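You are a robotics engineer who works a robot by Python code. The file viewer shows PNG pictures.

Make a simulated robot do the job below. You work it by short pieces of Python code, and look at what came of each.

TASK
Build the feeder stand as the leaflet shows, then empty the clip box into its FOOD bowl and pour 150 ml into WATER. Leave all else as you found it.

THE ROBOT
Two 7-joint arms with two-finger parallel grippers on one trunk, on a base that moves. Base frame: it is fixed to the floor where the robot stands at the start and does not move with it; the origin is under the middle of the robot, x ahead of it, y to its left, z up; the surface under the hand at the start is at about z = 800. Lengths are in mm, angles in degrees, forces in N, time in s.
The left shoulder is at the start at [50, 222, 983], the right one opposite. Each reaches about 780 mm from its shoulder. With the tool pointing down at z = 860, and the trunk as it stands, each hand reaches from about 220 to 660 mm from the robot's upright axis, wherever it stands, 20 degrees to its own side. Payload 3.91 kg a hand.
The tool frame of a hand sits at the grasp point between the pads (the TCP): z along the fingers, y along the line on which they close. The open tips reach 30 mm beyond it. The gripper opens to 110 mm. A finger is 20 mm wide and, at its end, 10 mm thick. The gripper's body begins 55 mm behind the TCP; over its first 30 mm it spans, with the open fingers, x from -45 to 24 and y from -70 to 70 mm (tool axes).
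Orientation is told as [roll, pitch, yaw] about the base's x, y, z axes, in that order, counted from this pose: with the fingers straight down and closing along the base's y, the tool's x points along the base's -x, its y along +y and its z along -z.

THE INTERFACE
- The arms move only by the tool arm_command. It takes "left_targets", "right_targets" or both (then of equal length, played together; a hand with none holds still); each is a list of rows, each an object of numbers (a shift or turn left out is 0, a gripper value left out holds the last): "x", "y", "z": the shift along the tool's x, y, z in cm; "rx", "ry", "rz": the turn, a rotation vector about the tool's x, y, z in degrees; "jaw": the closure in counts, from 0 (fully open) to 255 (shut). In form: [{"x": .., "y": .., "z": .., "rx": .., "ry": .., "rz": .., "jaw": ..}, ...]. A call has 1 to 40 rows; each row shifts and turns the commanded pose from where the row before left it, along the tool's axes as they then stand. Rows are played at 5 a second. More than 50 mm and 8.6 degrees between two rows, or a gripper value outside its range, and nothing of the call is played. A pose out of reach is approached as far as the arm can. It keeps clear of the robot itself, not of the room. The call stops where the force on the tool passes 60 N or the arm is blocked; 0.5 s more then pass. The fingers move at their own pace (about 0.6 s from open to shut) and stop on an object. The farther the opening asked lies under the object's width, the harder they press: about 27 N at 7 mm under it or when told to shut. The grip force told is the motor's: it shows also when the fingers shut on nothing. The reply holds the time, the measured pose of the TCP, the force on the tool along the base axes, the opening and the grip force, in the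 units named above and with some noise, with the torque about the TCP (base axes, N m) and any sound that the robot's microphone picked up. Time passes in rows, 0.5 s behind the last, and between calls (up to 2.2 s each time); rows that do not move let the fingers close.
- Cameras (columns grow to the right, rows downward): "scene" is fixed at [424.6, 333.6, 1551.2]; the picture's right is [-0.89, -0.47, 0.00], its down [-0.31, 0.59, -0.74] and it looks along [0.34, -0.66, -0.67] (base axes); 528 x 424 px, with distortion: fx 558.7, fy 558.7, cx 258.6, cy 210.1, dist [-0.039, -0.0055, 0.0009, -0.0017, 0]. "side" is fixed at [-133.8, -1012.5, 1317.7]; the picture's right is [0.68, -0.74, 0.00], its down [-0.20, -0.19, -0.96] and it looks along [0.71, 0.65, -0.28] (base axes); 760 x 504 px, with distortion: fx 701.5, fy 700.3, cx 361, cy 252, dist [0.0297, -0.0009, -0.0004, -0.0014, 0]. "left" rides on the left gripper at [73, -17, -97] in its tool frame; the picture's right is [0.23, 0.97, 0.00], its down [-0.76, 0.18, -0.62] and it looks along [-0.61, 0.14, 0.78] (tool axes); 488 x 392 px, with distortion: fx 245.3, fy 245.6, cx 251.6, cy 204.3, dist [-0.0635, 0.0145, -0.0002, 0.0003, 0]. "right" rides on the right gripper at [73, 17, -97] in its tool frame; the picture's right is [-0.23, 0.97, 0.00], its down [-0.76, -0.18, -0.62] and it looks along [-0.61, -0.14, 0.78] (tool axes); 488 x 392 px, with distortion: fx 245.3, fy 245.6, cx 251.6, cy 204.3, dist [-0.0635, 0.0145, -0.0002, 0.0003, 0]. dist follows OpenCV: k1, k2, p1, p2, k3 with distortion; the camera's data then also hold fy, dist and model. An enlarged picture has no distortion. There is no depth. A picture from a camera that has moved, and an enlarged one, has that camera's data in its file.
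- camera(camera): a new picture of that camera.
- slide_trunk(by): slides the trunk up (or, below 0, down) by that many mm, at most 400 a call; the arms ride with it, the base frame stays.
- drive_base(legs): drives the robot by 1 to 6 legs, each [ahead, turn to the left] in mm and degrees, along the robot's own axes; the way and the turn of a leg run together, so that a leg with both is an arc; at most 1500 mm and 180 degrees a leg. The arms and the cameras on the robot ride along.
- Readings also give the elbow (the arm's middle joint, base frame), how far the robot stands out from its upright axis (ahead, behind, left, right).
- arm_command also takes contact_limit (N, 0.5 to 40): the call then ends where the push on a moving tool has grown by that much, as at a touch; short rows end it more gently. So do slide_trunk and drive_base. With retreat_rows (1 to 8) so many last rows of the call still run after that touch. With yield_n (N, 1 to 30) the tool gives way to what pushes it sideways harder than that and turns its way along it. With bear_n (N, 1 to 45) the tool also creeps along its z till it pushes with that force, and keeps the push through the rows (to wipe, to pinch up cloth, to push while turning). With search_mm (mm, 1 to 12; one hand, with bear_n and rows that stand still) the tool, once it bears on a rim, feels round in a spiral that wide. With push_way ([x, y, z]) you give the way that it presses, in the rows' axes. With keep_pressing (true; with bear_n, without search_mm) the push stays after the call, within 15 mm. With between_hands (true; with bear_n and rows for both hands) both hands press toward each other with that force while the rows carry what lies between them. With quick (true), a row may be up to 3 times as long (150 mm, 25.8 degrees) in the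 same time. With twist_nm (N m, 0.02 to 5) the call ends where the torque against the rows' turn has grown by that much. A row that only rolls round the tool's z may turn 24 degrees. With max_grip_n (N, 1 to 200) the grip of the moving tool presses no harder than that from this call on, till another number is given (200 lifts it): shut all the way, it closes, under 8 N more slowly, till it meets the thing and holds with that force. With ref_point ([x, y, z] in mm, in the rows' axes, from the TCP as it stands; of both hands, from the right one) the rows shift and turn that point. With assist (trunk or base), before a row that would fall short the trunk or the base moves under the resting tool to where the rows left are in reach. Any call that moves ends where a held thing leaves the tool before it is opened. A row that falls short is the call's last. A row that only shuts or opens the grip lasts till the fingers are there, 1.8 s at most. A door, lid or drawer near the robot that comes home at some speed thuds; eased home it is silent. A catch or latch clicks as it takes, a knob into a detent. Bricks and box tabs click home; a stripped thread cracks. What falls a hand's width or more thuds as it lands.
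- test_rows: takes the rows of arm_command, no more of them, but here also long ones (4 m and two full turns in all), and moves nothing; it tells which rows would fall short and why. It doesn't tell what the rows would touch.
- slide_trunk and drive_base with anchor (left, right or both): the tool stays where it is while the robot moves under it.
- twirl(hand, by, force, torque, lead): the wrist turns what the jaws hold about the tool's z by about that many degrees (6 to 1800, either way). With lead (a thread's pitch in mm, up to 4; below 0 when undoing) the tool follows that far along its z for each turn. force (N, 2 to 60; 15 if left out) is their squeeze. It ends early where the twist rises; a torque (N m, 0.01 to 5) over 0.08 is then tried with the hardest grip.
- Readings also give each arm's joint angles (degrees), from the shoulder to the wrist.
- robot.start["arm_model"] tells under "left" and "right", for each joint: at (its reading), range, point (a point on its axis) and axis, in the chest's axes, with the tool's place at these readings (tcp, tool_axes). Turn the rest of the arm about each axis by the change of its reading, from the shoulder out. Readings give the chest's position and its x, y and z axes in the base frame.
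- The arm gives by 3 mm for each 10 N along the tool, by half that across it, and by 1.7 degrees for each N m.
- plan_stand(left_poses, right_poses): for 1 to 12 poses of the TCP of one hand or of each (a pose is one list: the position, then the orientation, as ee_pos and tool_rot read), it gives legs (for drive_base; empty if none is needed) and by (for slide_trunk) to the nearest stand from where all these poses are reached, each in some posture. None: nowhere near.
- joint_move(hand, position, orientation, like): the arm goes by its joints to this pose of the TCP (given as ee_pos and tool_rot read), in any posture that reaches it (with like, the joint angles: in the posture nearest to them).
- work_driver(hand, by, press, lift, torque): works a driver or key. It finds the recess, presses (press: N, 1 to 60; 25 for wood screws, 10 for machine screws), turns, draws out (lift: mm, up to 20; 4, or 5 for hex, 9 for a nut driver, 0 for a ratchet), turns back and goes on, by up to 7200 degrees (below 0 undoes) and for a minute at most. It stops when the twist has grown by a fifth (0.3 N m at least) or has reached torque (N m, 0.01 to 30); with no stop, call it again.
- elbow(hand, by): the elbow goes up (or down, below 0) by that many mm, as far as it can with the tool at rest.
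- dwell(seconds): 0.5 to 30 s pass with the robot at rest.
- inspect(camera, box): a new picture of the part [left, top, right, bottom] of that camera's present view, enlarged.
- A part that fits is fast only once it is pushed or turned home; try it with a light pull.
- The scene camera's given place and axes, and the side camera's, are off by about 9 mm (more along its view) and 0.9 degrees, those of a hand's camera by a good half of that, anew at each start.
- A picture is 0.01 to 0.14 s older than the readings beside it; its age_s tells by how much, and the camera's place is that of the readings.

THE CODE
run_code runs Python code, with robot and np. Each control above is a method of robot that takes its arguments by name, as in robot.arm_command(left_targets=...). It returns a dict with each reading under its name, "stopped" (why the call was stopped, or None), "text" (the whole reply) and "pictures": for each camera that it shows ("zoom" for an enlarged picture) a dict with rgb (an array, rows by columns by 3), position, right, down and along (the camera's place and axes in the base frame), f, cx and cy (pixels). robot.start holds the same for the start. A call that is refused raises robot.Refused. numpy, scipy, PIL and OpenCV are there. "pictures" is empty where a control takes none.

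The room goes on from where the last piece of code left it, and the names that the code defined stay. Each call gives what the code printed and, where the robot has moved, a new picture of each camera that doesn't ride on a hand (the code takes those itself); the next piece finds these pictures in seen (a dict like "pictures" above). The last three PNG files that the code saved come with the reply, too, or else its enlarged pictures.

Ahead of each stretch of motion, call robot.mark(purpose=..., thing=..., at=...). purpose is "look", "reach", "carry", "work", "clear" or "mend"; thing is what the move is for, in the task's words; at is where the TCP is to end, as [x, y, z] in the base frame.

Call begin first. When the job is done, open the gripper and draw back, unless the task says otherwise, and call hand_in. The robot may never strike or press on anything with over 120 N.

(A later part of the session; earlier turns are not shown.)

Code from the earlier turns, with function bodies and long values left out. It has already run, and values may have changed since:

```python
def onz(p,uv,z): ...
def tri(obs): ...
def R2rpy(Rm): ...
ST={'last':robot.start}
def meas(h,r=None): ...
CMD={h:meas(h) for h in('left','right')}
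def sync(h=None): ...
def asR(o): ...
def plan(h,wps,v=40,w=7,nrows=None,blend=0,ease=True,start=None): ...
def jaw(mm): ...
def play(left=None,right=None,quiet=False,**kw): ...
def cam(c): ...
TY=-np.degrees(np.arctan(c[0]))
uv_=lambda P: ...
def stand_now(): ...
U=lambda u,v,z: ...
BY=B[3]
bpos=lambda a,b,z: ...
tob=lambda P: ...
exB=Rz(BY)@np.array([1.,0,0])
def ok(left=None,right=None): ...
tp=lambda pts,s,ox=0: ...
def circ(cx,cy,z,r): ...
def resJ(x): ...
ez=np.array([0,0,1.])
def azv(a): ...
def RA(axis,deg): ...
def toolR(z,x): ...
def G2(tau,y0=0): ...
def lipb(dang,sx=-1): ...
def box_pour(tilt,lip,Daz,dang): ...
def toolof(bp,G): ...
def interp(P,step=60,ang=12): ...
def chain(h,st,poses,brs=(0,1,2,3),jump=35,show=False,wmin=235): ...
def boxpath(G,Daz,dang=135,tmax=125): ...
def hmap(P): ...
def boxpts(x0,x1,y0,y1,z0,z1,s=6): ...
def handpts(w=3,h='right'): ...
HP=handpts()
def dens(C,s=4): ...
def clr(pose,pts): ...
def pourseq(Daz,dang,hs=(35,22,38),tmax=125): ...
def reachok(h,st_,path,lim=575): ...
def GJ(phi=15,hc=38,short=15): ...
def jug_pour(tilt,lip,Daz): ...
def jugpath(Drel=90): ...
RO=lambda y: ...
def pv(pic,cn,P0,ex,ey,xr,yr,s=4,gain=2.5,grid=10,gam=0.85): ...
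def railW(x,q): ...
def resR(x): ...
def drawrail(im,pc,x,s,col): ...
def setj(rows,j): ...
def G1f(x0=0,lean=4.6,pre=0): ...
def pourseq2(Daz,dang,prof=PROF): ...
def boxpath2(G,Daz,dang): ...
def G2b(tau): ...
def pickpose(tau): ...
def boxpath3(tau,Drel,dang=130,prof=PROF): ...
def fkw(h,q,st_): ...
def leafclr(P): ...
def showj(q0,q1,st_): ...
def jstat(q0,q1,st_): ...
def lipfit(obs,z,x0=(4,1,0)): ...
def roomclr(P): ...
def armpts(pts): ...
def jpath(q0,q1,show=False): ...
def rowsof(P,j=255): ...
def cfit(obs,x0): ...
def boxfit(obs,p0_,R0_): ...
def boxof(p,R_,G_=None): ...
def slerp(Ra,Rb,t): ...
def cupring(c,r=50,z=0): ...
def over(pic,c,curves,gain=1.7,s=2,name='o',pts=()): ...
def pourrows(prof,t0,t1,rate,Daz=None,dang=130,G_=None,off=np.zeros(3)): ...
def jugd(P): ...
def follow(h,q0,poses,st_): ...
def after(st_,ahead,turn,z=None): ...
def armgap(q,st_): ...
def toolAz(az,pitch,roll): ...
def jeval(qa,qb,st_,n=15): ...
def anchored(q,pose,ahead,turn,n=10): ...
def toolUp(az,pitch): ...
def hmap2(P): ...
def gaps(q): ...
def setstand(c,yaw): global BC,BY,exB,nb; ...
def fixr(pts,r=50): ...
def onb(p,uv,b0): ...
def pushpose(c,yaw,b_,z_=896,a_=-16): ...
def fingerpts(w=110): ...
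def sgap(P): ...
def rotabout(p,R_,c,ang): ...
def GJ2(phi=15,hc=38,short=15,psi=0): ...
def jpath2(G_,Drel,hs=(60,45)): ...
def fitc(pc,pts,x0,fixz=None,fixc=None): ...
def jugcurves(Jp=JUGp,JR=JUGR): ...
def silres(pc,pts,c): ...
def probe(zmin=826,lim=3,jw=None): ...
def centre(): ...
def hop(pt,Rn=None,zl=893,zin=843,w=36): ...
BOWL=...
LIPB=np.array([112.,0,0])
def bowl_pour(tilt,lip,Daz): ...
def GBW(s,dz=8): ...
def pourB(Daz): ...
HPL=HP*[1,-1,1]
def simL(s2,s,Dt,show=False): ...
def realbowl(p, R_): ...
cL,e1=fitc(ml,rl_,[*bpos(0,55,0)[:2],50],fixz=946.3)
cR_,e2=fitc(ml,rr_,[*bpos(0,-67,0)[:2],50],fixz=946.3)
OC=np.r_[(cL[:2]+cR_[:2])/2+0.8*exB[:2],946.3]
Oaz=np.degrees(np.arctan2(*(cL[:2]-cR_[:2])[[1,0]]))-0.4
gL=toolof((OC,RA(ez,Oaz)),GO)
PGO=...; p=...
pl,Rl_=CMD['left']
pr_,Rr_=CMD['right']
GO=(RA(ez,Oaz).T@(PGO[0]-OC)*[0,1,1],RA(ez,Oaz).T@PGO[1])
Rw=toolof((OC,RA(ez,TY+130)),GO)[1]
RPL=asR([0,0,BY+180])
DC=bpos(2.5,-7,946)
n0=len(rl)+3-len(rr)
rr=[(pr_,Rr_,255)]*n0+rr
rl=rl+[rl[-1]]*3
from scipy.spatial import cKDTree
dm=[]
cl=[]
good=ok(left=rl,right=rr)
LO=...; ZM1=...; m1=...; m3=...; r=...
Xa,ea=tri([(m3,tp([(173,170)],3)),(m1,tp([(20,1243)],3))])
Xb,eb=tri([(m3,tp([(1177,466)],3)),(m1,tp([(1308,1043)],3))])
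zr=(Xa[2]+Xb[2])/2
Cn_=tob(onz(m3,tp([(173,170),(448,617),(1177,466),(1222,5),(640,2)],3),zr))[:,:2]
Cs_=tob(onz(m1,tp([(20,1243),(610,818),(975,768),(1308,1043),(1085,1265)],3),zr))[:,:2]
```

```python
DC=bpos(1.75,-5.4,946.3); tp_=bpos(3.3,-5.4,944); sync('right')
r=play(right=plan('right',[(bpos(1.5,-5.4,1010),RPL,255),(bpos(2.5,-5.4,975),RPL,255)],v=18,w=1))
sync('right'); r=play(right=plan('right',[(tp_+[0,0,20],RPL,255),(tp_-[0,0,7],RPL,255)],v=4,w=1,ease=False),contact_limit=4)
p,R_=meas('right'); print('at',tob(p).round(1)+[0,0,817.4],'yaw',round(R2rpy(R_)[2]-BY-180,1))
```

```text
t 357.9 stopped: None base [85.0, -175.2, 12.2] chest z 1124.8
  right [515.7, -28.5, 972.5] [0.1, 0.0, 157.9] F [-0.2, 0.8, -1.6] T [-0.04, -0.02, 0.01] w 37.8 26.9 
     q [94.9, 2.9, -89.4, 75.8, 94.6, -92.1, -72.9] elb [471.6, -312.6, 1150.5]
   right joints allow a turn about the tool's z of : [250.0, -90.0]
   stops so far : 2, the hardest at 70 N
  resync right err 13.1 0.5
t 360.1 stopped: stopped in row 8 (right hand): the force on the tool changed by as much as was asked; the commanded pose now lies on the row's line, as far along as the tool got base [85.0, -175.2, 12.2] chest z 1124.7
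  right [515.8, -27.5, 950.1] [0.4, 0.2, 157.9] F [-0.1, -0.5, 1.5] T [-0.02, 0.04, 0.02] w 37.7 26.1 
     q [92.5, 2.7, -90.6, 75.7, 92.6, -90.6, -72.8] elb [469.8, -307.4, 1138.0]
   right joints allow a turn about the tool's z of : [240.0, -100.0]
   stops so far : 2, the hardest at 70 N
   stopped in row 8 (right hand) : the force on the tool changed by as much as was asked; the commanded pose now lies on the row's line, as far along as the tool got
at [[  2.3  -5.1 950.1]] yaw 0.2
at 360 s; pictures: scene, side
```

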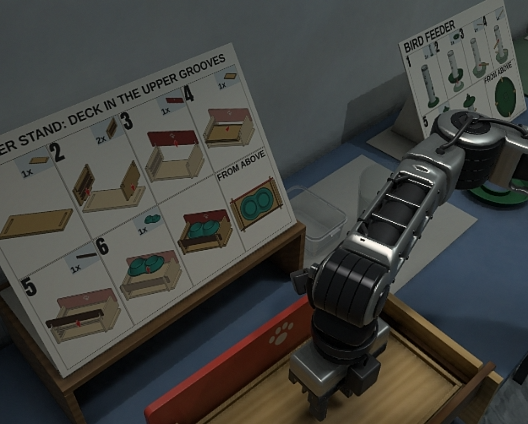

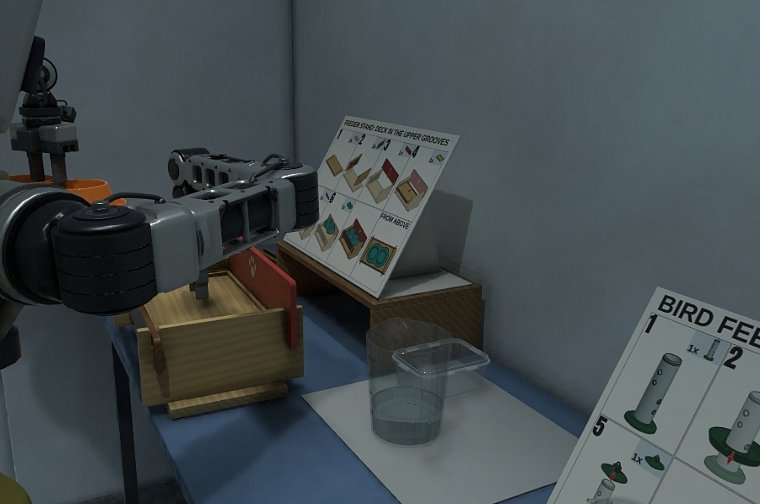

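```python
Xc,ec=tri([(m3,tp([(1171,456)],3)),(m1,tp([(1298,1055)],3))]); print('deck top',Xc[2].round(1),ec)
p,R_=meas('right'); rb_=realbowl(p,R_); RBp=rb_[0].copy(); print('real bowl',tob(RBp).round(1))
setstand(bpos(0,-5.4,0),BY); cupLr=np.r_[(RBp+61*rb_[1][:,0])[:2],949]; cupRr=np.r_[(RBp-61*rb_[1][:,0])[:2],949]; print(tob(cupLr).round(1),tob(cupRr).round(1))
GO=(np.array([0,-1.5,4.]),GO[1])
PB=[(20,62,130),(45,34,82),(65,24,60),(80,22,50),(92,21,42),(104,19,36),(116,16,36),(128,12,48)]
from scipy.interpolate import PchipInterpolator as PI
fPB=PI(np.array(PB)[:,0],np.array(PB,float)[:,1:]); DZ=TY+150
def bpose(t,off=0): b,h=fPB(t); return bowl_pour(t,cupLr-b*azv(DZ)+[0,0,h]+off,DZ)
def brows(t0,t1,rate,off=0): n=int(np.ceil(abs(t1-t0)/rate)); return [(*toolof(bpose(t,off),GO),255) for t in np.linspace(t0,t1,n+1)[1:]]
print([(t,int(clr(bpose(t),BOWL)),int(clr(toolof(bpose(t),GO),HPL))) for t in range(20,129,6)])
sync(); pl,Rl_=CMD['left']; pr_,Rr_=CMD['right']
Rpk=asR([0,0,TY+145])
rr=[(pr_,Rr_,jaw(58))]+plan('right',[(pr_+[0,0,60],Rr_,jaw(58)),(U(560,20,1075),slerp(Rr_,Rpk,0.3),jaw(58)),(U(720,-225,1090),Rpk,0)],v=34,w=7,blend=0.6)
rl=plan('left',[(*toolof(bpose(20),GO),255),(*toolof(bpose(45),GO),255)],v=24,w=5,blend=1.0)
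rl=[(pl,Rl_,255)]*6+rl; rr2=rr+[rr[-1]]*(len(rl)-len(rr)); dm=[]
for a_,b_ in zip(rl,rr2):
    bo=boxof(a_[0],a_[1],GO); Po=np.vstack([bo[0]+BOWL@bo[1].T,a_[0]+HPL@a_[1].T]); dm.append((round(cKDTree(Po).query(b_[0]+HP@b_[1].T)[0].min()),min(roomclr(Po)),min(roomclr(b_[0]+HP@b_[1].T))))
print(len(rl),len(rr),dm)
good=ok(left=rl,right=rr2); good2=ok(left=rl+brows(45,128,6))
```

```text
deck top 901.7 [1.8, 1.8]
real bowl [[  0.7  -5.1 134.2]]
[[  0.5  61.3 131.6]] [[  0.9 -60.7 131.6]]
[(20, 43, 158), (26, 32, 144), (32, 23, 114), (38, 20, 98), (44, 15, 89), (50, 12, 90), (56, 10, 91), (62, 10, 105), (68, 10, 120), (74, 9, 112), (80, 7, 103), (86, 6, 93), (92, 6, 83), (98, 11, 72), (104, 17, 64), (110, 24, 55), (116, 29, 36), (122, 37, 21), (128, 48, 12)]
31 18 [(96, 98, -31), (96, 98, -13), (98, 98, 18), (118, 98, 38), (150, 98, 52), (182, 98, 66), (201, 100, 79), (210, 103, 126), (219, 106, 55), (228, 105, 57), (238, 103, 143), (248, 104, 174), (258, 104, 162), (269, 104, 178), (280, 97, 110), (292, 80, 112), (295, 78, 113), (284, 75, 113), (263, 74, 113), (242, 72, 113), (222, 65, 113), (203, 59, 113), (184, 54, 113), (167, 48, 113), (156, 42, 113), (156, 35, 113), (163, 27, 113), (172, 21, 113), (183, 20, 113), (191, 16, 113), (195, 15, 113)]
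every row is in reach
Traceback (most recent call last):
  File "code243", line 20, in <module>
    good=ok(left=rl,right=rr2); good2=ok(left=rl+brows(45,128,6))
                                      ~~^^^^^^^^^^^^^^^^^^^^^^^^^
  File "code111", line 4, in ok
    with contextlib.redirect_stdout(b): test(left=left,right=right)
                                        ~~~~^^^^^^^^^^^^^^^^^^^^^^^
  File "code7", line 85, in test
    r=robot.test_rows(**{h+'_targets':torows(h,P[h]) for h in hs}); print(r['text']); return r
Refused: the rows must be a list of 1 to 40 entries
at 360 s; pictures: scene, side
```

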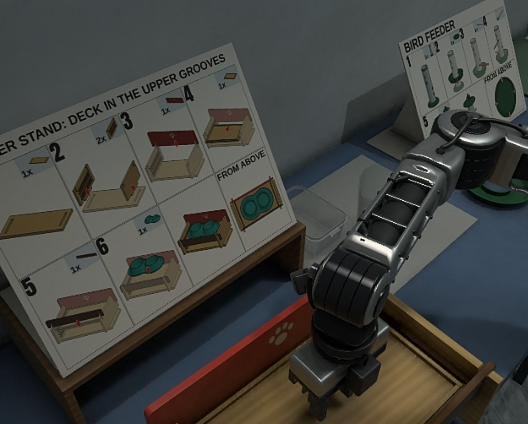

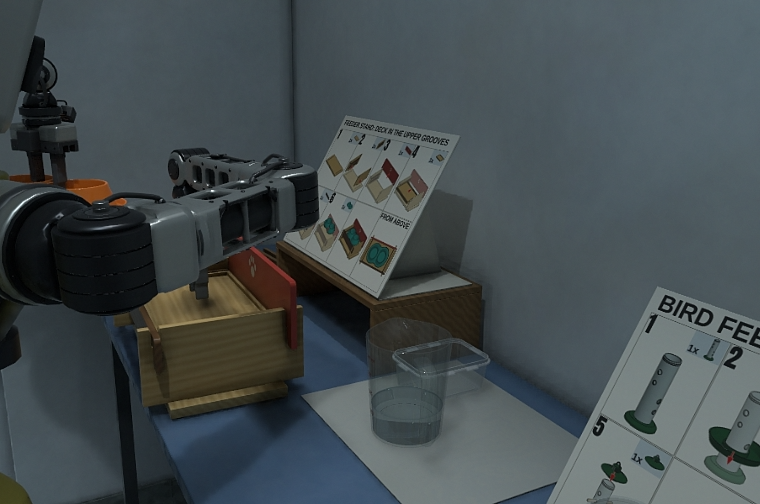

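```python
w_=toolof(bpose(42,np.array([0,0,42.])+10*azv(DZ)),GO)
rl=plan('left',[(*w_,255),(*toolof(bpose(56),GO),255)],v=22,w=4.5,blend=1.2)
rl=[(pl,Rl_,255)]*6+rl; rr2=rr+[rr[-1]]*(len(rl)-len(rr)); dm=[]
for a_,b_ in zip(rl,rr2):
    bo=boxof(a_[0],a_[1],GO); Po=np.vstack([bo[0]+BOWL@bo[1].T,a_[0]+HPL@a_[1].T]); dm.append((round(cKDTree(Po).query(b_[0]+HP@b_[1].T)[0].min()),min(roomclr(Po))))
print(len(rl),dm)
good=ok(left=rl,right=rr2); good2=ok(left=rl[6::2]+[rl[-1]]+brows(56,128,5))
if good and good2 and min(d[1] for d in dm)>7:
    robot.mark(purpose='carry',thing='kibble in the orange bowl',at=[float(x) for x in rl[-1][0]])
    r=play(left=rl,right=rr2)
    p,R_=meas('left'); bo=boxof(p,R_,GO); lip=bo[0]+bo[1]@LIPB; print('lip',((lip-cupLr)@RA(ez,DZ)).round(1),'tilt',np.degrees(np.arccos(bo[1][2,2])).round(1))
    cur=[(cupring(cupLr,49.5),(0,255,255)),(bo[0]+cupring(np.array([61.,0,0]),49.5)@bo[1].T,(0,255,0))]
    LO=cam('left'); ml=over(LO,'left',cur,gain=1.2,name='o1',s=2)
    ZM2=robot.inspect(camera='side',box=[110,150,320,330])['pictures']['zoom']; m2=over(ZM2,'side',cur,name='o3',gain=1.7,s=2)
```

```text
29 [(96, 98), (96, 98), (98, 98), (118, 98), (150, 98), (182, 98), (202, 102), (211, 109), (220, 116), (231, 121), (243, 117), (255, 114), (268, 117), (282, 119), (297, 119), (312, 98), (319, 86), (311, 87), (293, 91), (275, 89), (258, 73), (241, 74), (225, 79), (210, 74), (203, 63), (205, 46), (213, 25), (219, 15), (222, 10)]
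every row is in reach
left hand would fall short: row 10, 11, 12 (row 10: the arm would meet the other arm; short by 7.0 mm and 1.0 degrees; another posture of the arm reaches the last pose; with assist the robot looks for a place from which the rows are in reach)
at 360 s; pictures: scene, side
```

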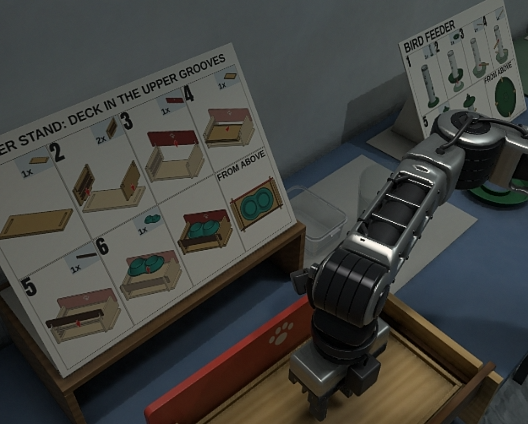

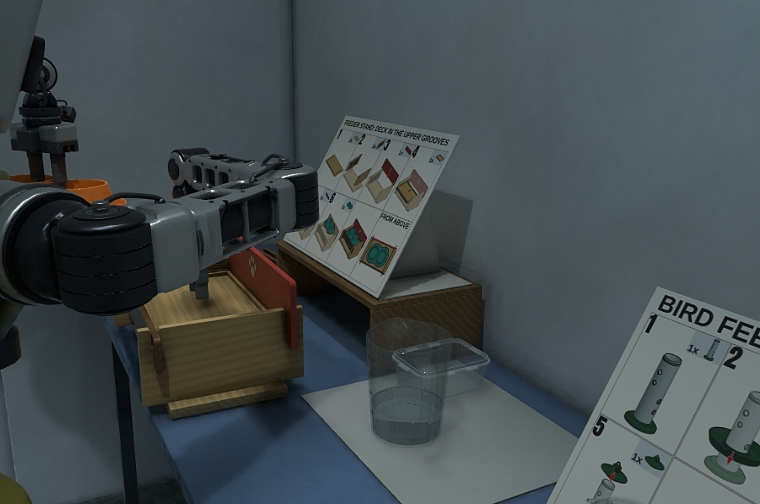

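```python
tl=rl[::2]+[rl[-1]]+brows(56,128,5); tr=(rr2[::2]+[rr2[-1]]*30)[:len(tl)]
good2=ok(left=tl,right=tr)
if good and good2:
    robot.mark(purpose='carry',thing='kibble in the orange bowl',at=[float(x) for x in rl[-1][0]])
    r=play(left=rl,right=rr2)
    p,R_=meas('left'); bo=boxof(p,R_,GO); lip=bo[0]+bo[1]@LIPB; print('lip',((lip-cupLr)@RA(ez,DZ)).round(1),'tilt',np.degrees(np.arccos(bo[1][2,2])).round(1))
    cur=[(cupring(cupLr,49.5),(0,255,255)),(bo[0]+cupring(np.array([61.,0,0]),49.5)@bo[1].T,(0,255,0))]
    LO=cam('left'); ml=over(LO,'left',cur,gain=1.2,name='o1',s=2)
    ZM2=robot.inspect(camera='side',box=[110,150,320,330])['pictures']['zoom']; m2=over(ZM2,'side',cur,name='o3',gain=1.7,s=2)
```

```text
every row is in reach
  resync right err 4.8 0.6
t 366.5 stopped: None base [85.0, -175.2, 12.2] chest z 1127.1
  left [595.2, -34.8, 1112.1] [56.1, 0.1, -138.7] F [0.1, 0.0, -1.5] T [-0.01, 0.0, 0.02] w 36.7 27.2 
     q [114.8, 38.8, -105.8, 98.0, -64.0, 31.9, 81.5] elb [271.1, 265.7, 1222.9]
  right [607.1, -449.9, 1085.4] [-0.2, -0.6, 125.7] F [-0.8, -1.3, 0.5] T [-0.01, -0.02, -0.03] w 109.6 0.1 
     q [107.1, 62.4, -85.2, 85.8, 97.3, -110.1, -88.5] elb [378.8, -599.2, 1170.9]
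   left joints allow a turn about the tool's z of : [260.0, -160.0]
   right joints allow a turn about the tool's z of : [260.0, -80.0]
   stops so far : 2, the hardest at 70 N
lip [-27.5  -0.2  67.9] tilt 56.1
at 367 s; pictures: scene, side, o1.png, o3.png
```

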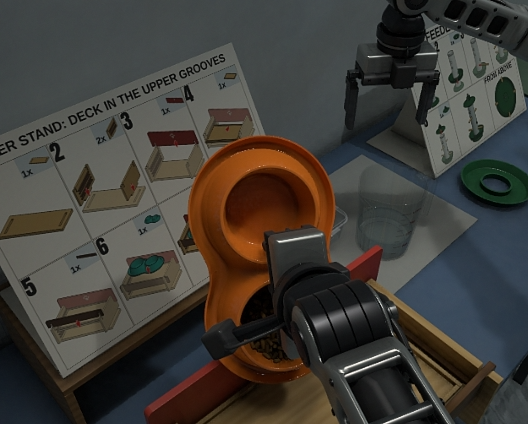

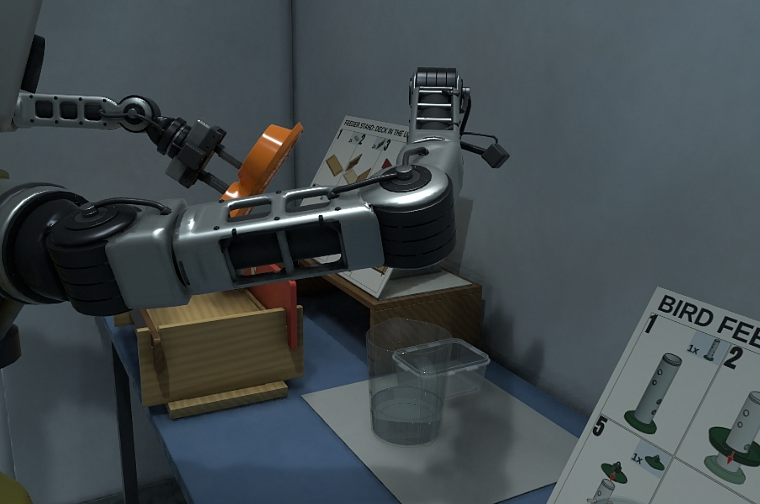

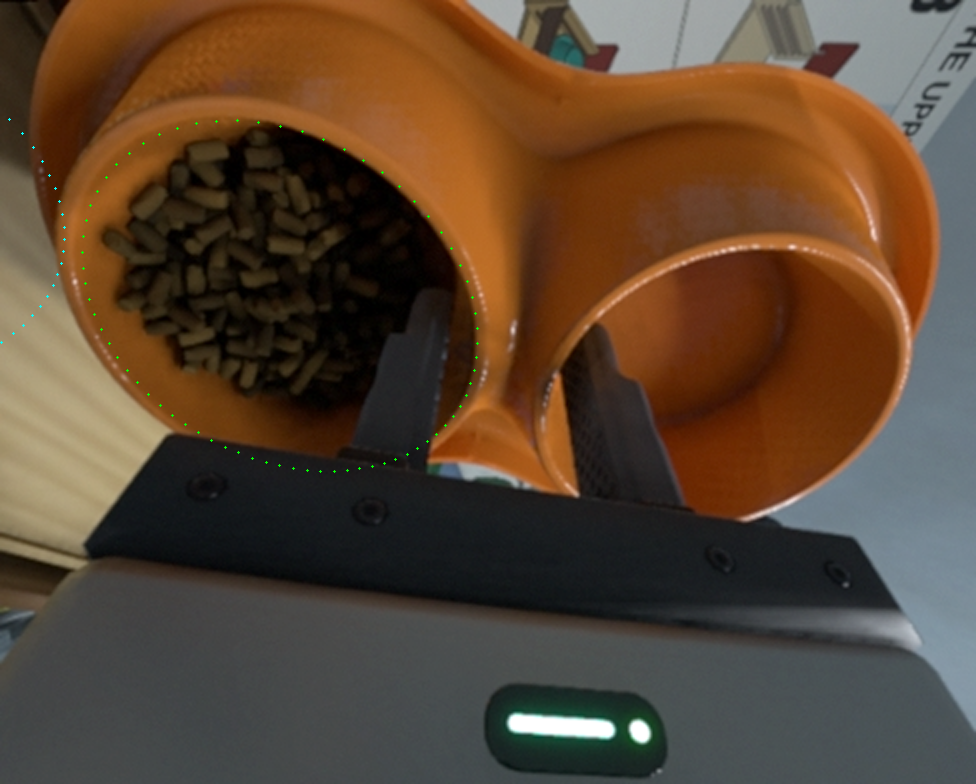

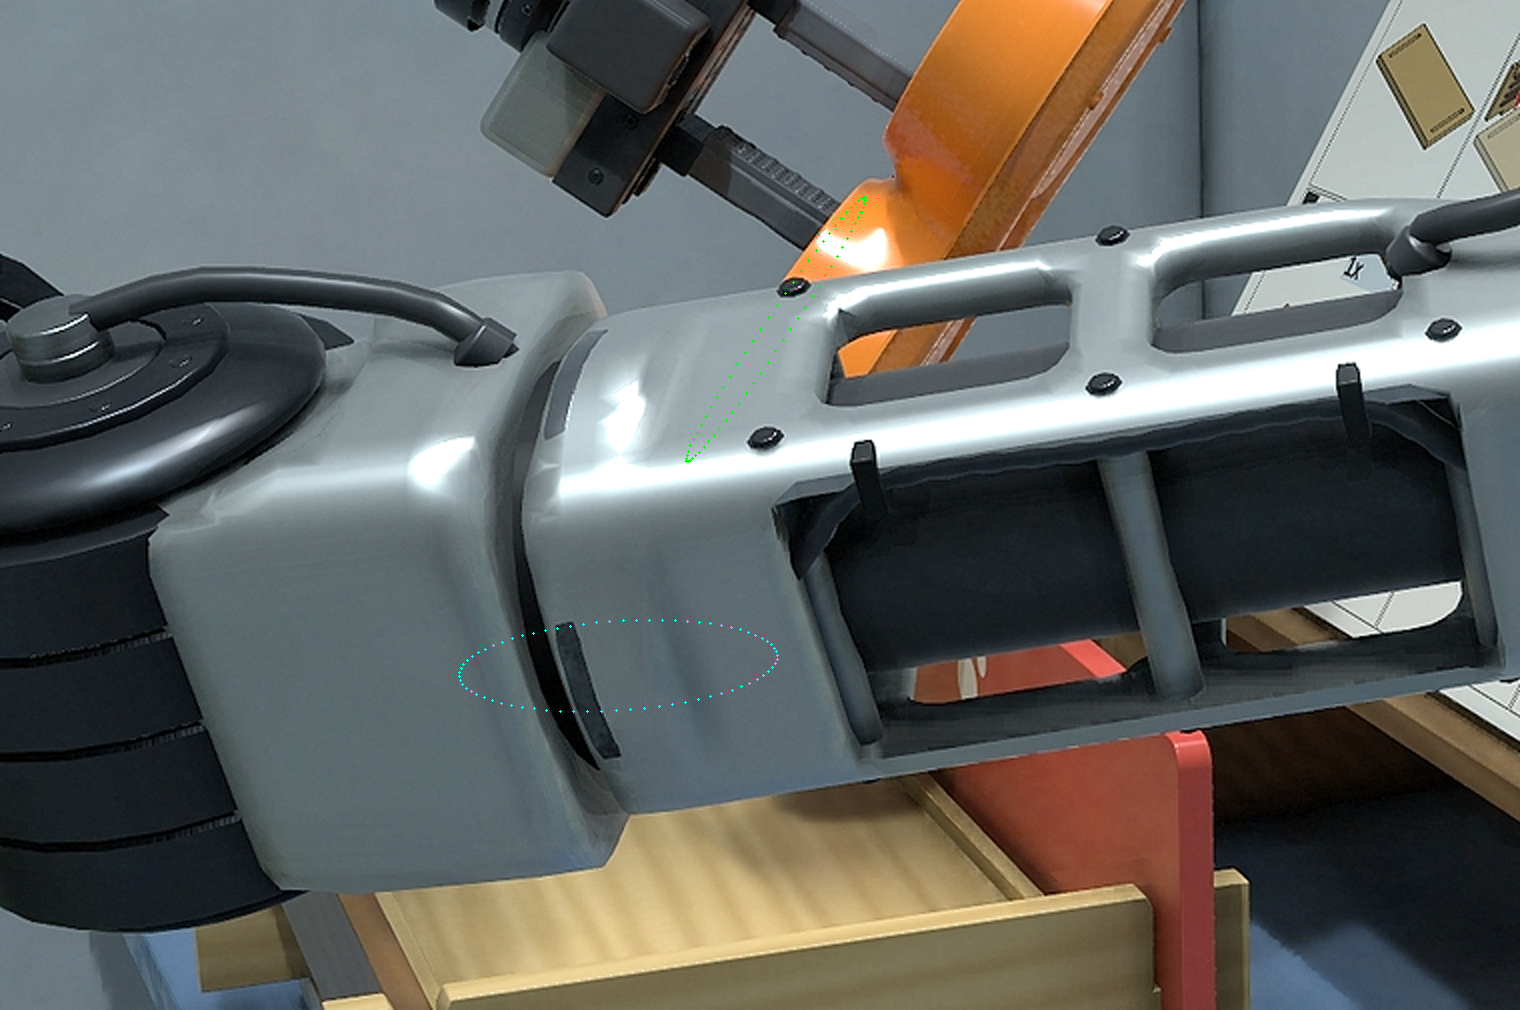

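```python
PB=[(20,62,130),(45,34,82),(56,26,66),(65,23,58),(80,22,49),(92,21,41),(104,19,35),(116,16,36),(128,12,48)]
fPB=PI(np.array(PB)[:,0],np.array(PB,float)[:,1:])
print([(t,int(clr(bpose(t),BOWL))) for t in range(56,110,6)])
ra=brows(56,72,1.35)
if ok(left=ra+brows(72,128,4)):
    robot.mark(purpose='work',thing='kibble into the FOOD cup',at=[float(x) for x in toolof(bpose(122),GO)[0]])
    r=play(left=ra)
def lookB():
    global LO,ZM1,ZM2,ml,m1,m2
    p,R_=meas('left'); bo=boxof(p,R_,GO); lip=bo[0]+bo[1]@LIPB; print('lip',((lip-cupLr)@RA(ez,DZ)).round(1),'tilt',np.degrees(np.arccos(bo[1][2,2])).round(1))
    cur=[(cupring(cupLr,49.5),(0,255,255)),(cupring(cupLr,41,-42),(255,0,255))]
    LO=cam('left'); ml=over(LO,'left',cur,gain=1.3,name='o1',s=2)
    ZM1=robot.inspect(camera='scene',box=[160,280,400,424])['pictures']['zoom']; m1=over(ZM1,'scene',cur,name='o2',gain=1.7,s=2)
    ZM2=robot.inspect(camera='side',box=[120,220,320,340])['pictures']['zoom']; m2=over(ZM2,'side',cur,name='o3',gain=1.7,s=2)
lookB()
```

```text
[(56, 8), (62, 8), (68, 9), (74, 8), (80, 6), (86, 5), (92, 5), (98, 10), (104, 16)]
every row is in reach
t 370.0 stopped: None base [85.0, -175.2, 12.2] chest z 1127.1
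  left [573.7, -11.5, 1112.1] [72.3, 0.1, -138.8] F [-0.2, 0.1, -2.2] T [0.01, 0.03, 0.04] w 36.7 27.5 
     q [105.4, 51.3, -101.0, 108.5, -64.5, 16.6, 73.0] elb [231.4, 311.9, 1174.7]
   left joints allow a turn about the tool's z of : [250.0, -210.0]
   stops so far : 2, the hardest at 70 N
lip [-24.7   0.5  55.2] tilt 72.3
at 371 s; pictures: scene, side, o1.png, o2.png, o3.png
```

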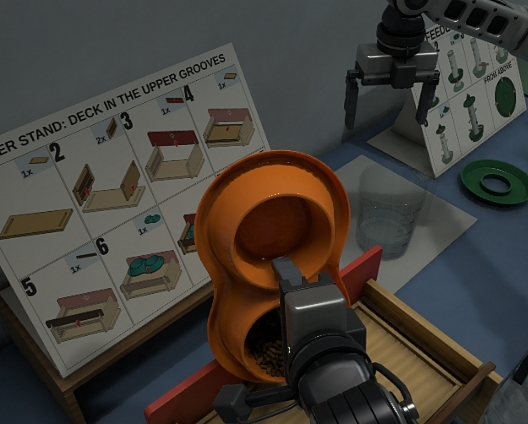

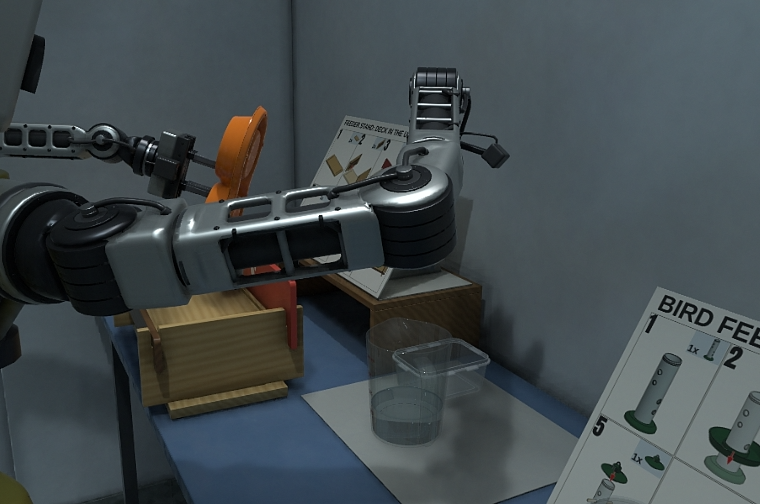

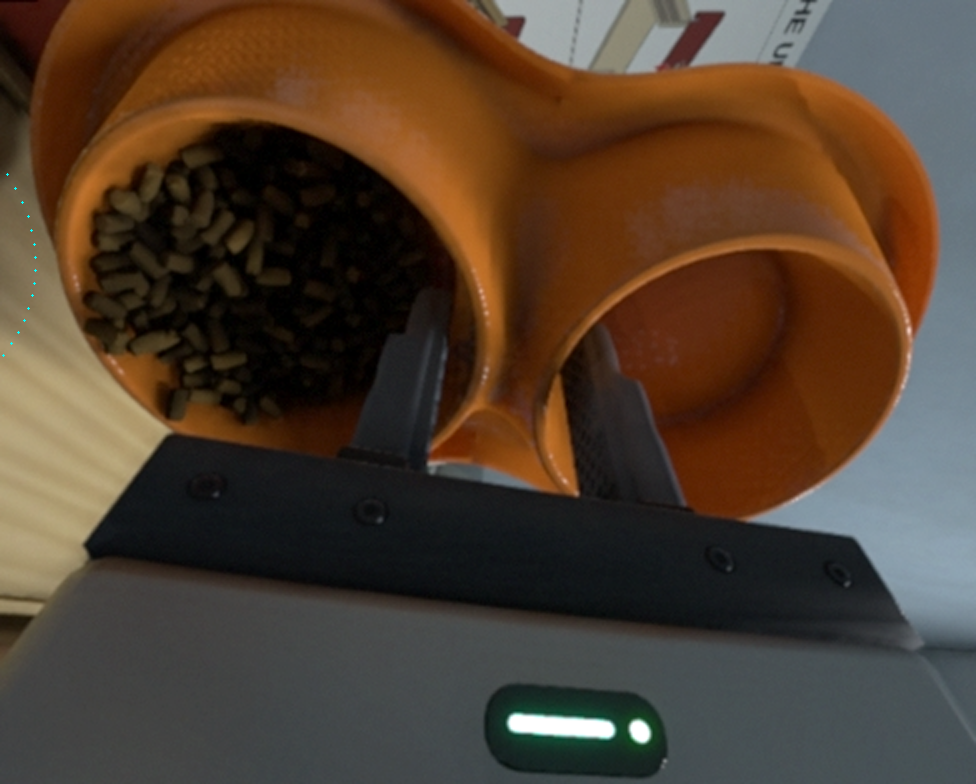

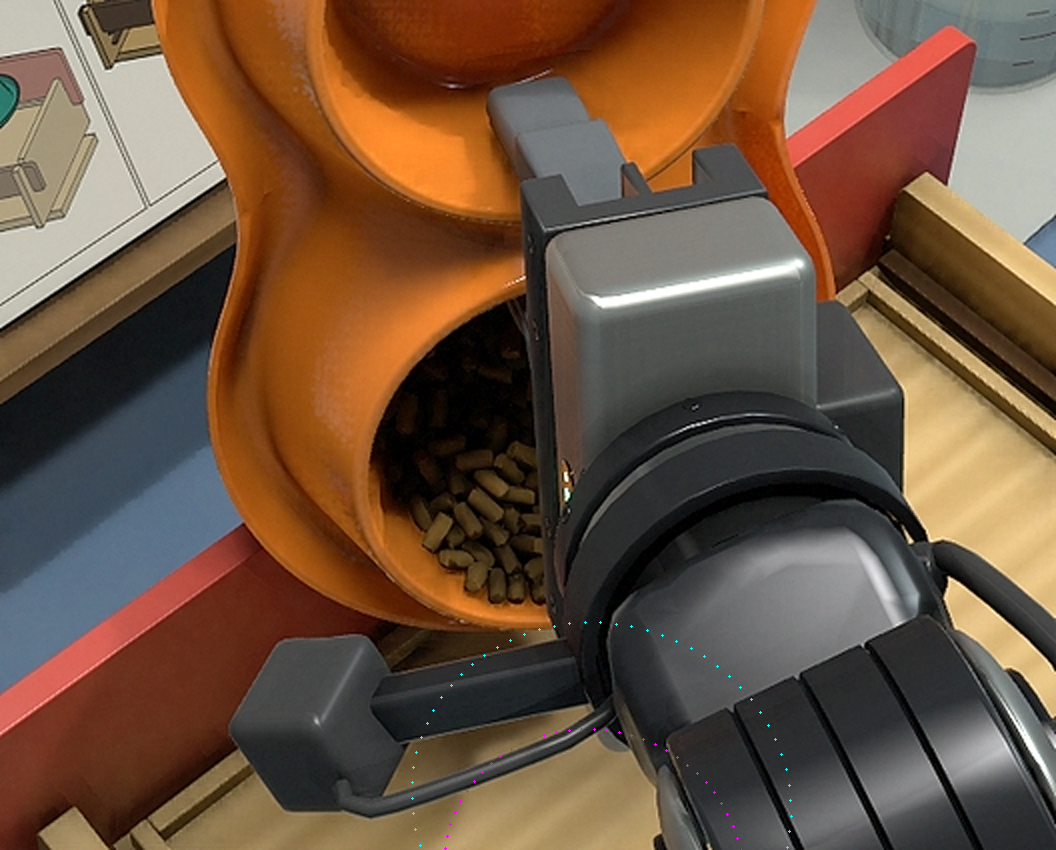

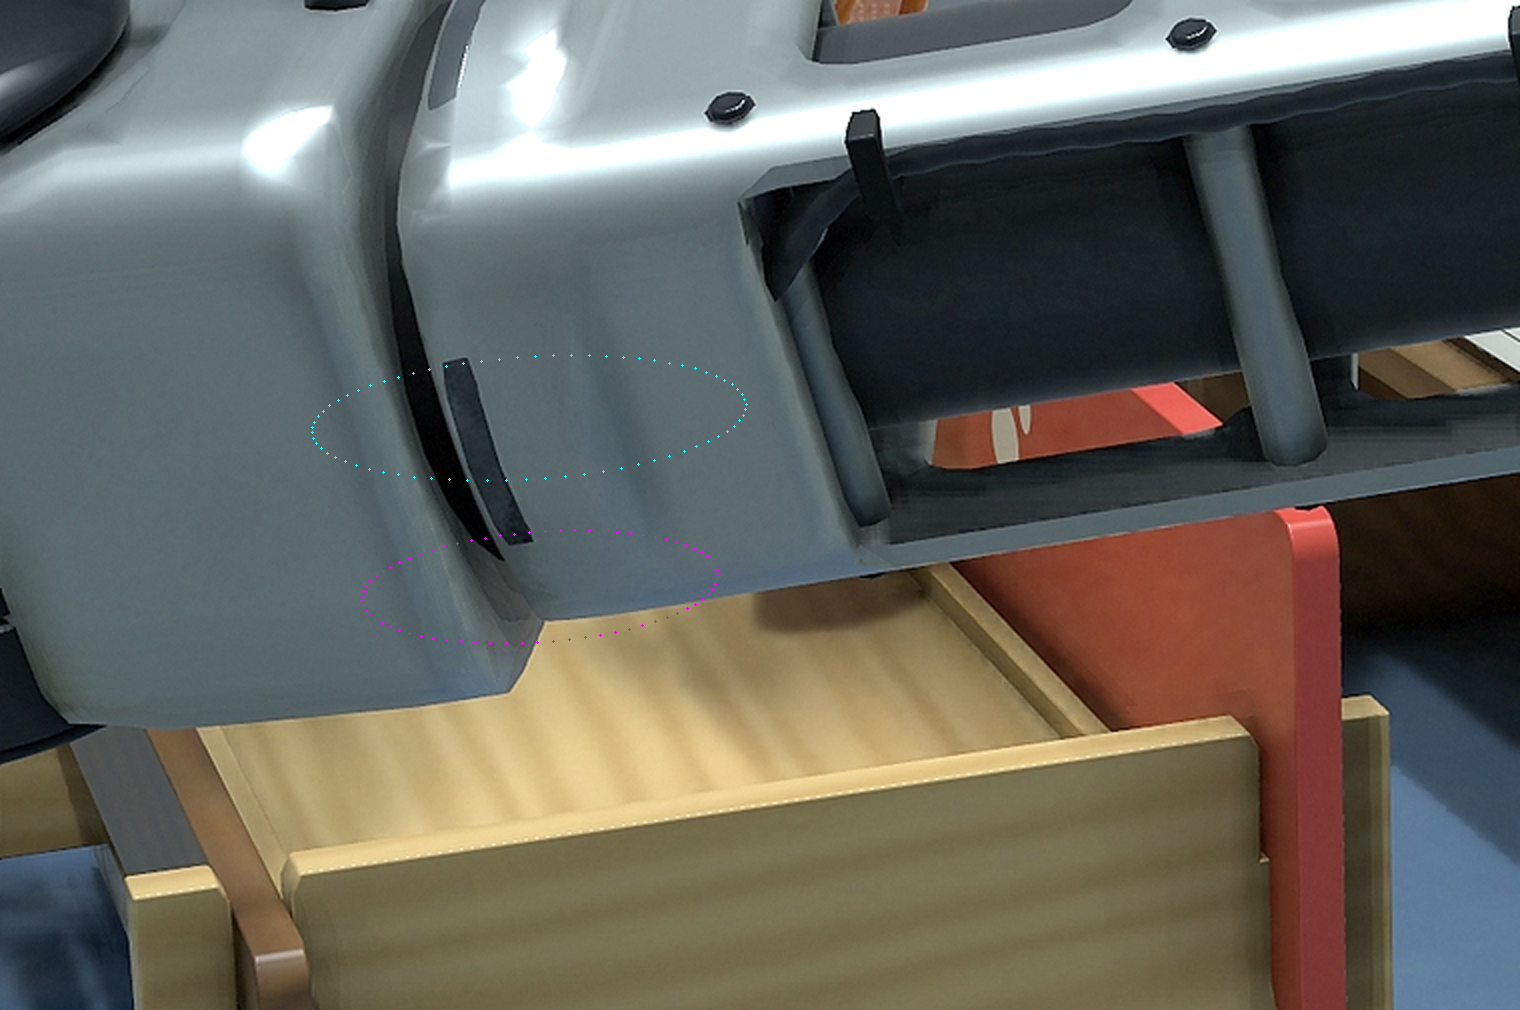

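```python
PB=[(56,26,66),(72,22,53),(76,14,52),(82,13,48),(92,13,41),(104,13,35),(116,12,36),(128,10,48)]
fPB=PI(np.array(PB)[:,0],np.array(PB,float)[:,1:])
print([(t,int(clr(bpose(t),BOWL)),int(clr(toolof(bpose(t),GO),HPL))) for t in range(72,129,6)])
ra=brows(72,76,1.0)+brows(76,122,1.4)
F=follow('left',np.array(ST['last']['left_joint angles']),[x[:2] for x in ra],stand_now())
for q,pts in F[::3]: print(q.round(),uv_(pts[3]).round(),uv_(pts[5]).round())
print(len(ra)); good=ok(left=ra)
```

```text
[(72, 9, 112), (78, 10, 106), (84, 9, 96), (90, 5, 86), (96, 5, 75), (102, 6, 71), (108, 10, 59), (114, 18, 46), (120, 27, 34), (126, 39, 28)]
[ 104.   52. -100.  109.  -64.   16.   71.] [ 113.  371. 1171.] [ 383.  271. 1166.]
[100.  56. -96. 111. -61.  15.  67.] [  98.  375. 1156.] [ 370.  278. 1157.]
[ 92.  58. -90. 112. -58.  13.  59.] [  87.  378. 1134.] [ 360.  284. 1142.]
[ 83.  60. -81. 114. -53.  12.  50.] [  77.  378. 1109.] [ 351.  289. 1126.]
[ 71.  60. -70. 114. -48.  12.  41.] [  68.  375. 1080.] [ 343.  294. 1109.]
[ 58.  60. -59. 115. -43.  13.  32.] [  60.  368. 1049.] [ 336.  298. 1092.]
[ 47.  57. -47. 115. -39.  15.  23.] [  53.  358. 1019.] [ 330.  301. 1075.]
[ 37.  54. -38. 114. -36.  18.  16.] [ 48. 344. 989.] [ 325.  304. 1057.]
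[ 29.  50. -30. 114. -33.  21.  10.] [ 44. 329. 963.] [ 321.  306. 1041.]
[ 23.  46. -24. 113. -31.  24.   5.] [ 42. 312. 940.] [ 318.  308. 1025.]
[ 19.  42. -20. 112. -30.  28.   0.] [ 42. 293. 920.] [ 315.  310. 1009.]
[ 16.  38. -16. 111. -28.  31.  -4.] [ 43. 275. 902.] [314. 311. 994.]
[ 13.  34. -13. 110. -26.  35.  -7.] [ 45. 258. 888.] [313. 311. 981.]
37
every row is in reach
at 371 s; pictures: scene, side
```

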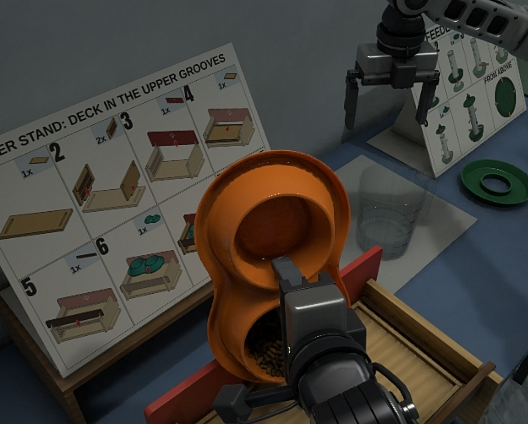

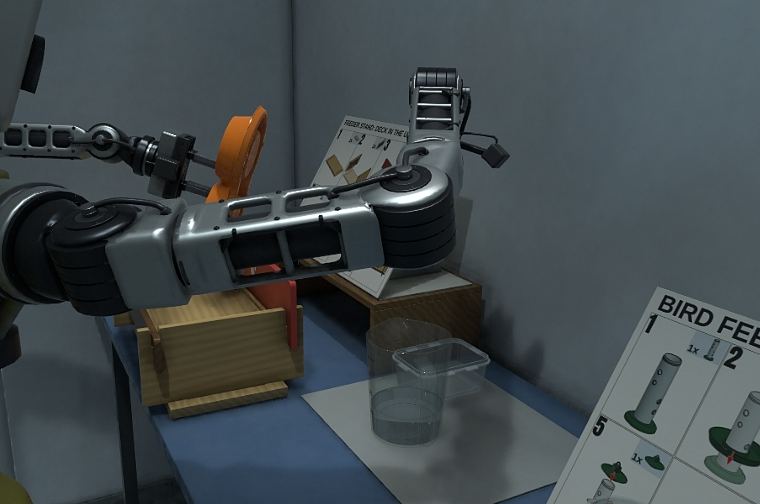

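```python
r=play(left=brows(72,76,1.0)+brows(76,90,1.3)); lookB()
```

```text
t 374.1 stopped: None base [85.0, -175.2, 12.2] chest z 1127.2
  left [543.5, 23.3, 1104.2] [90.0, 0.0, -138.7] F [-0.6, 0.5, -1.1] T [0.04, 0.03, -0.03] w 36.7 26.5 
     q [67.1, 60.8, -66.7, 115.1, -46.9, 11.7, 38.8] elb [183.3, 328.7, 1072.1]
   left joints allow a turn about the tool's z of : [230.0, -240.0]
   stops so far : 2, the hardest at 70 N
lip [-12.9   0.6  43.2] tilt 90.0
at 376 s; pictures: scene, side, o1.png, o2.png, o3.png
```

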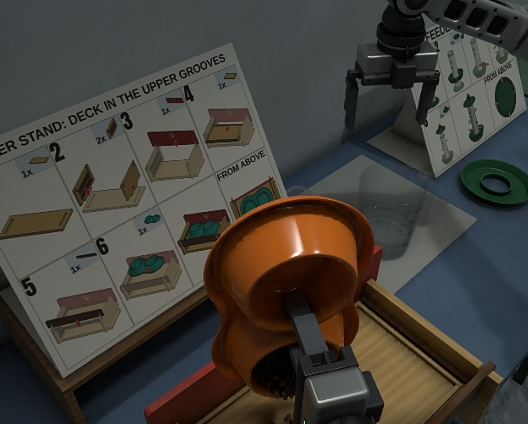

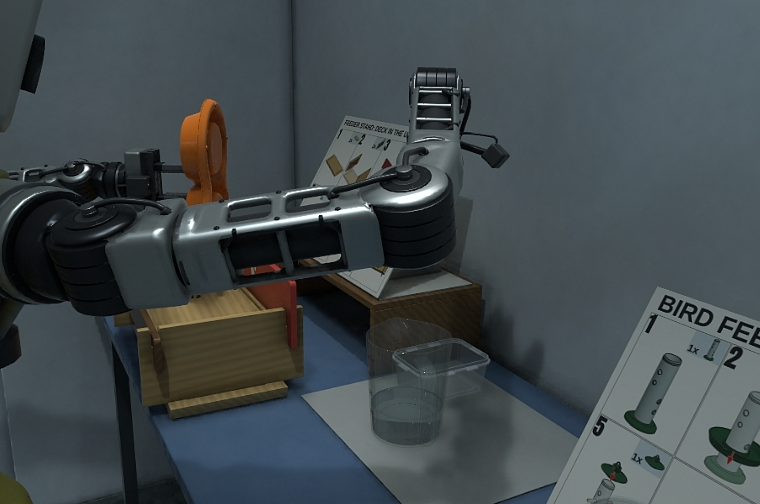

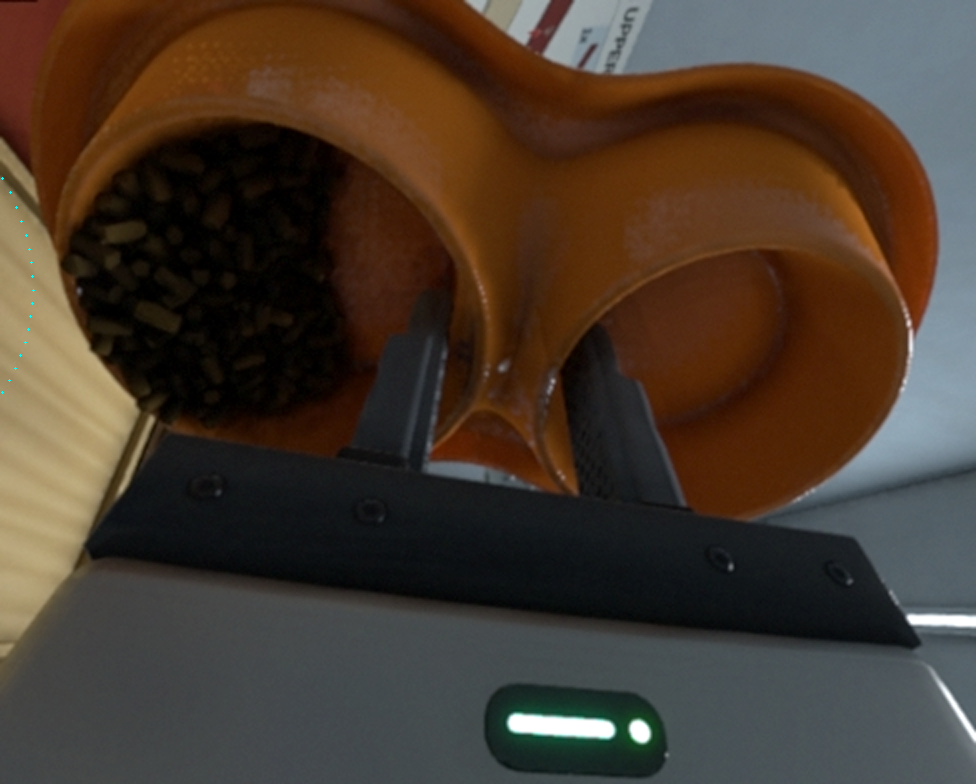

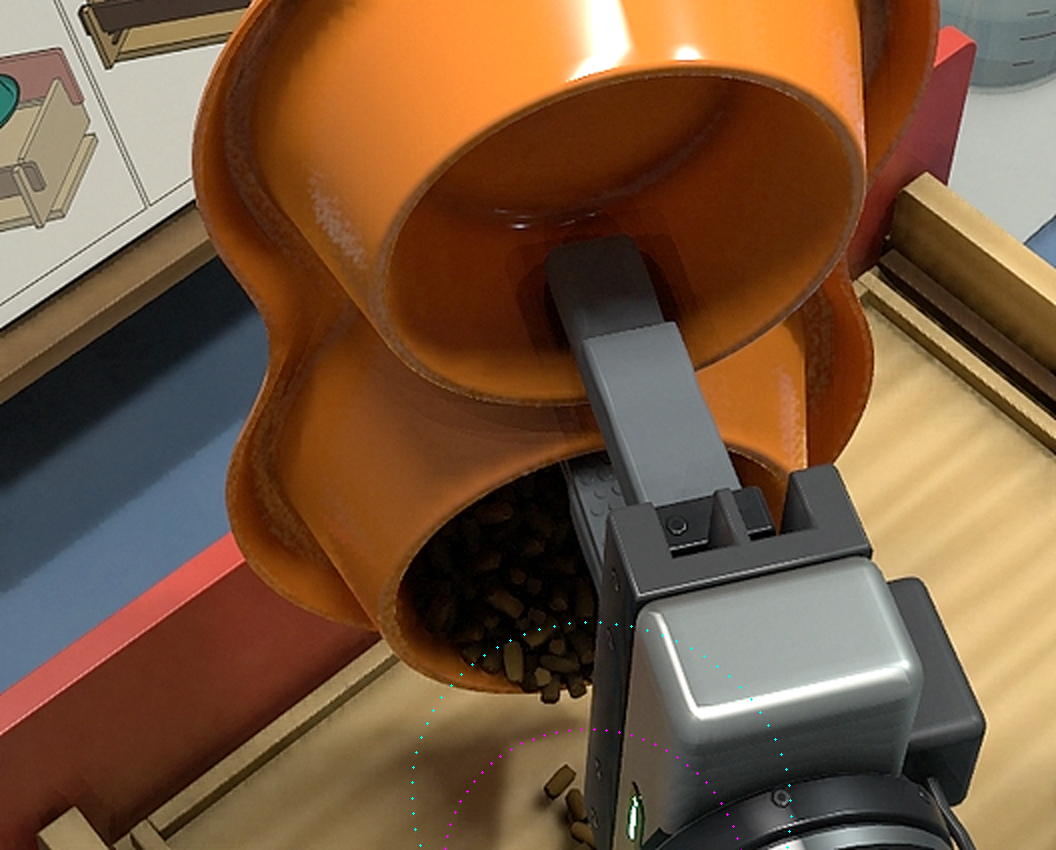

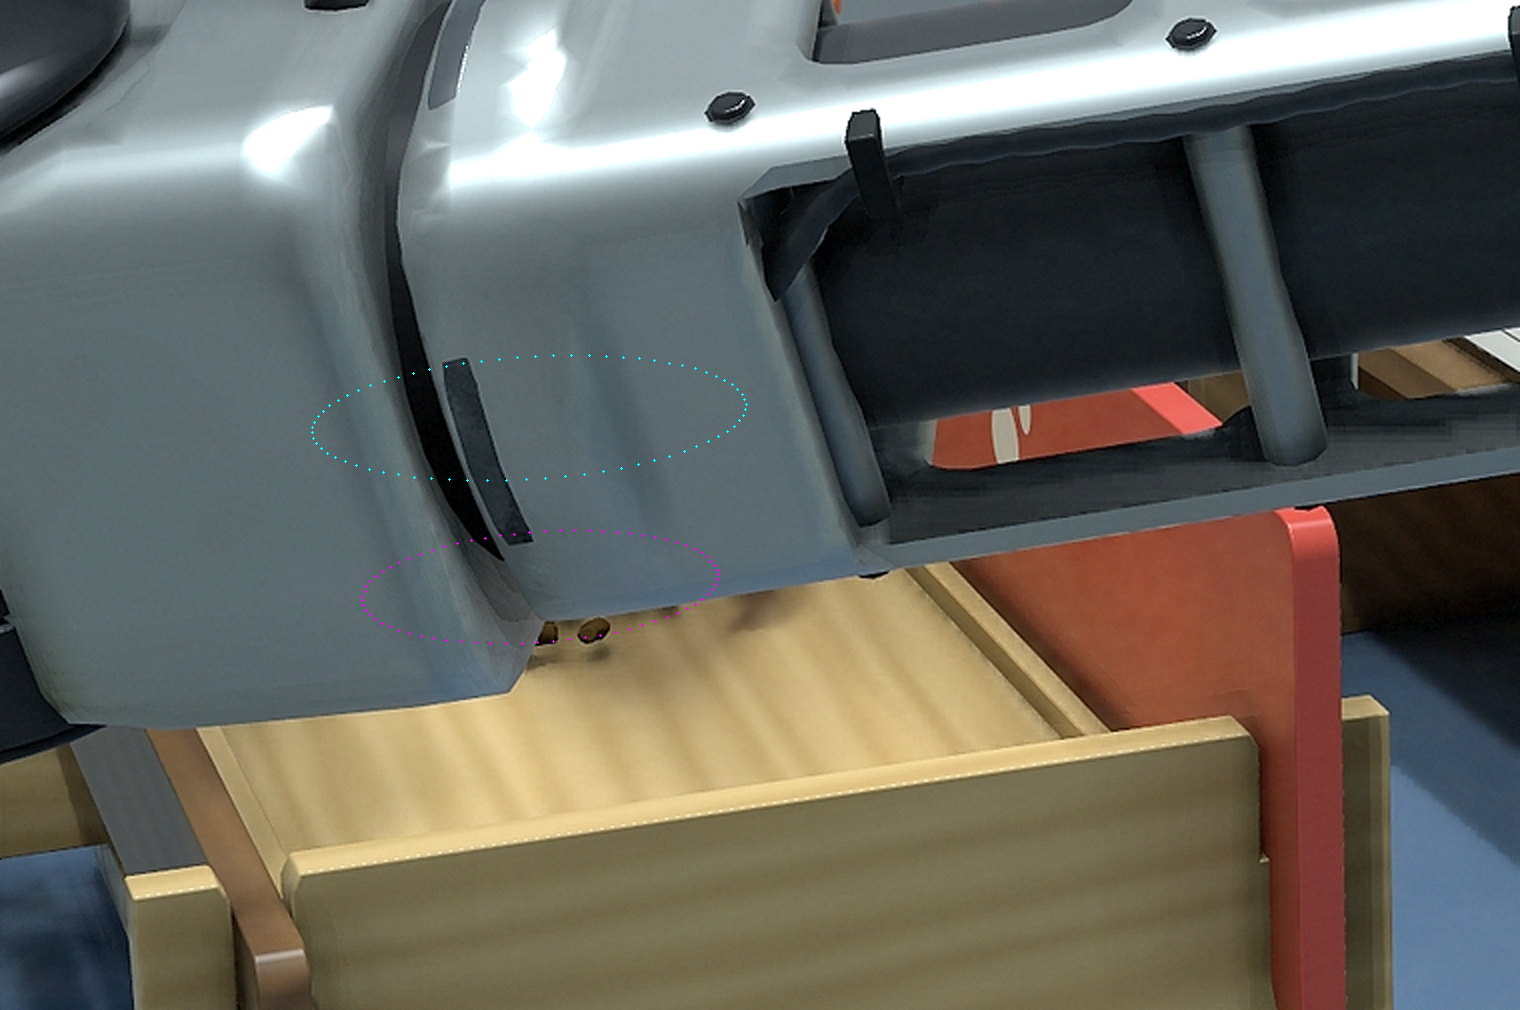

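```python
PB=[(82,13,48),(90,13,42),(95,18,38),(100,21,29),(105,20,22),(112,18,20),(120,15,26),(128,11,42)]
fPB=PI(np.array(PB)[:,0],np.array(PB,float)[:,1:])
t2=np.linspace(0,2*np.pi,181)[:-1]
BOWLd=np.vstack([np.stack([61+r_*np.cos(t2),r_*np.sin(t2),z+0*t2],1) for r_,z in [(53,0),(61,-18),(70,-36),(86,-32),(86,-36),(80,-43),(72,-50)]])
print([(t,int(clr(bpose(t),BOWLd)),int(clr(toolof(bpose(t),GO),HPL))) for t in range(90,129,3)])
ra=brows(90,123,0.95)
if ok(left=ra) and min(clr(bpose(t),BOWLd) for t in range(90,124))>2.5:
    r=play(left=ra); lookB()
```

```text
[(90, 5, 85), (93, 4, 80), (96, 3, 73), (99, 2, 64), (102, 2, 56), (105, 2, 49), (108, 4, 44), (111, 6, 36), (114, 9, 27), (117, 13, 20), (120, 18, 14), (123, 23, 9), (126, 30, 7)]
every row is in reach
at 376 s; pictures: scene, side
```

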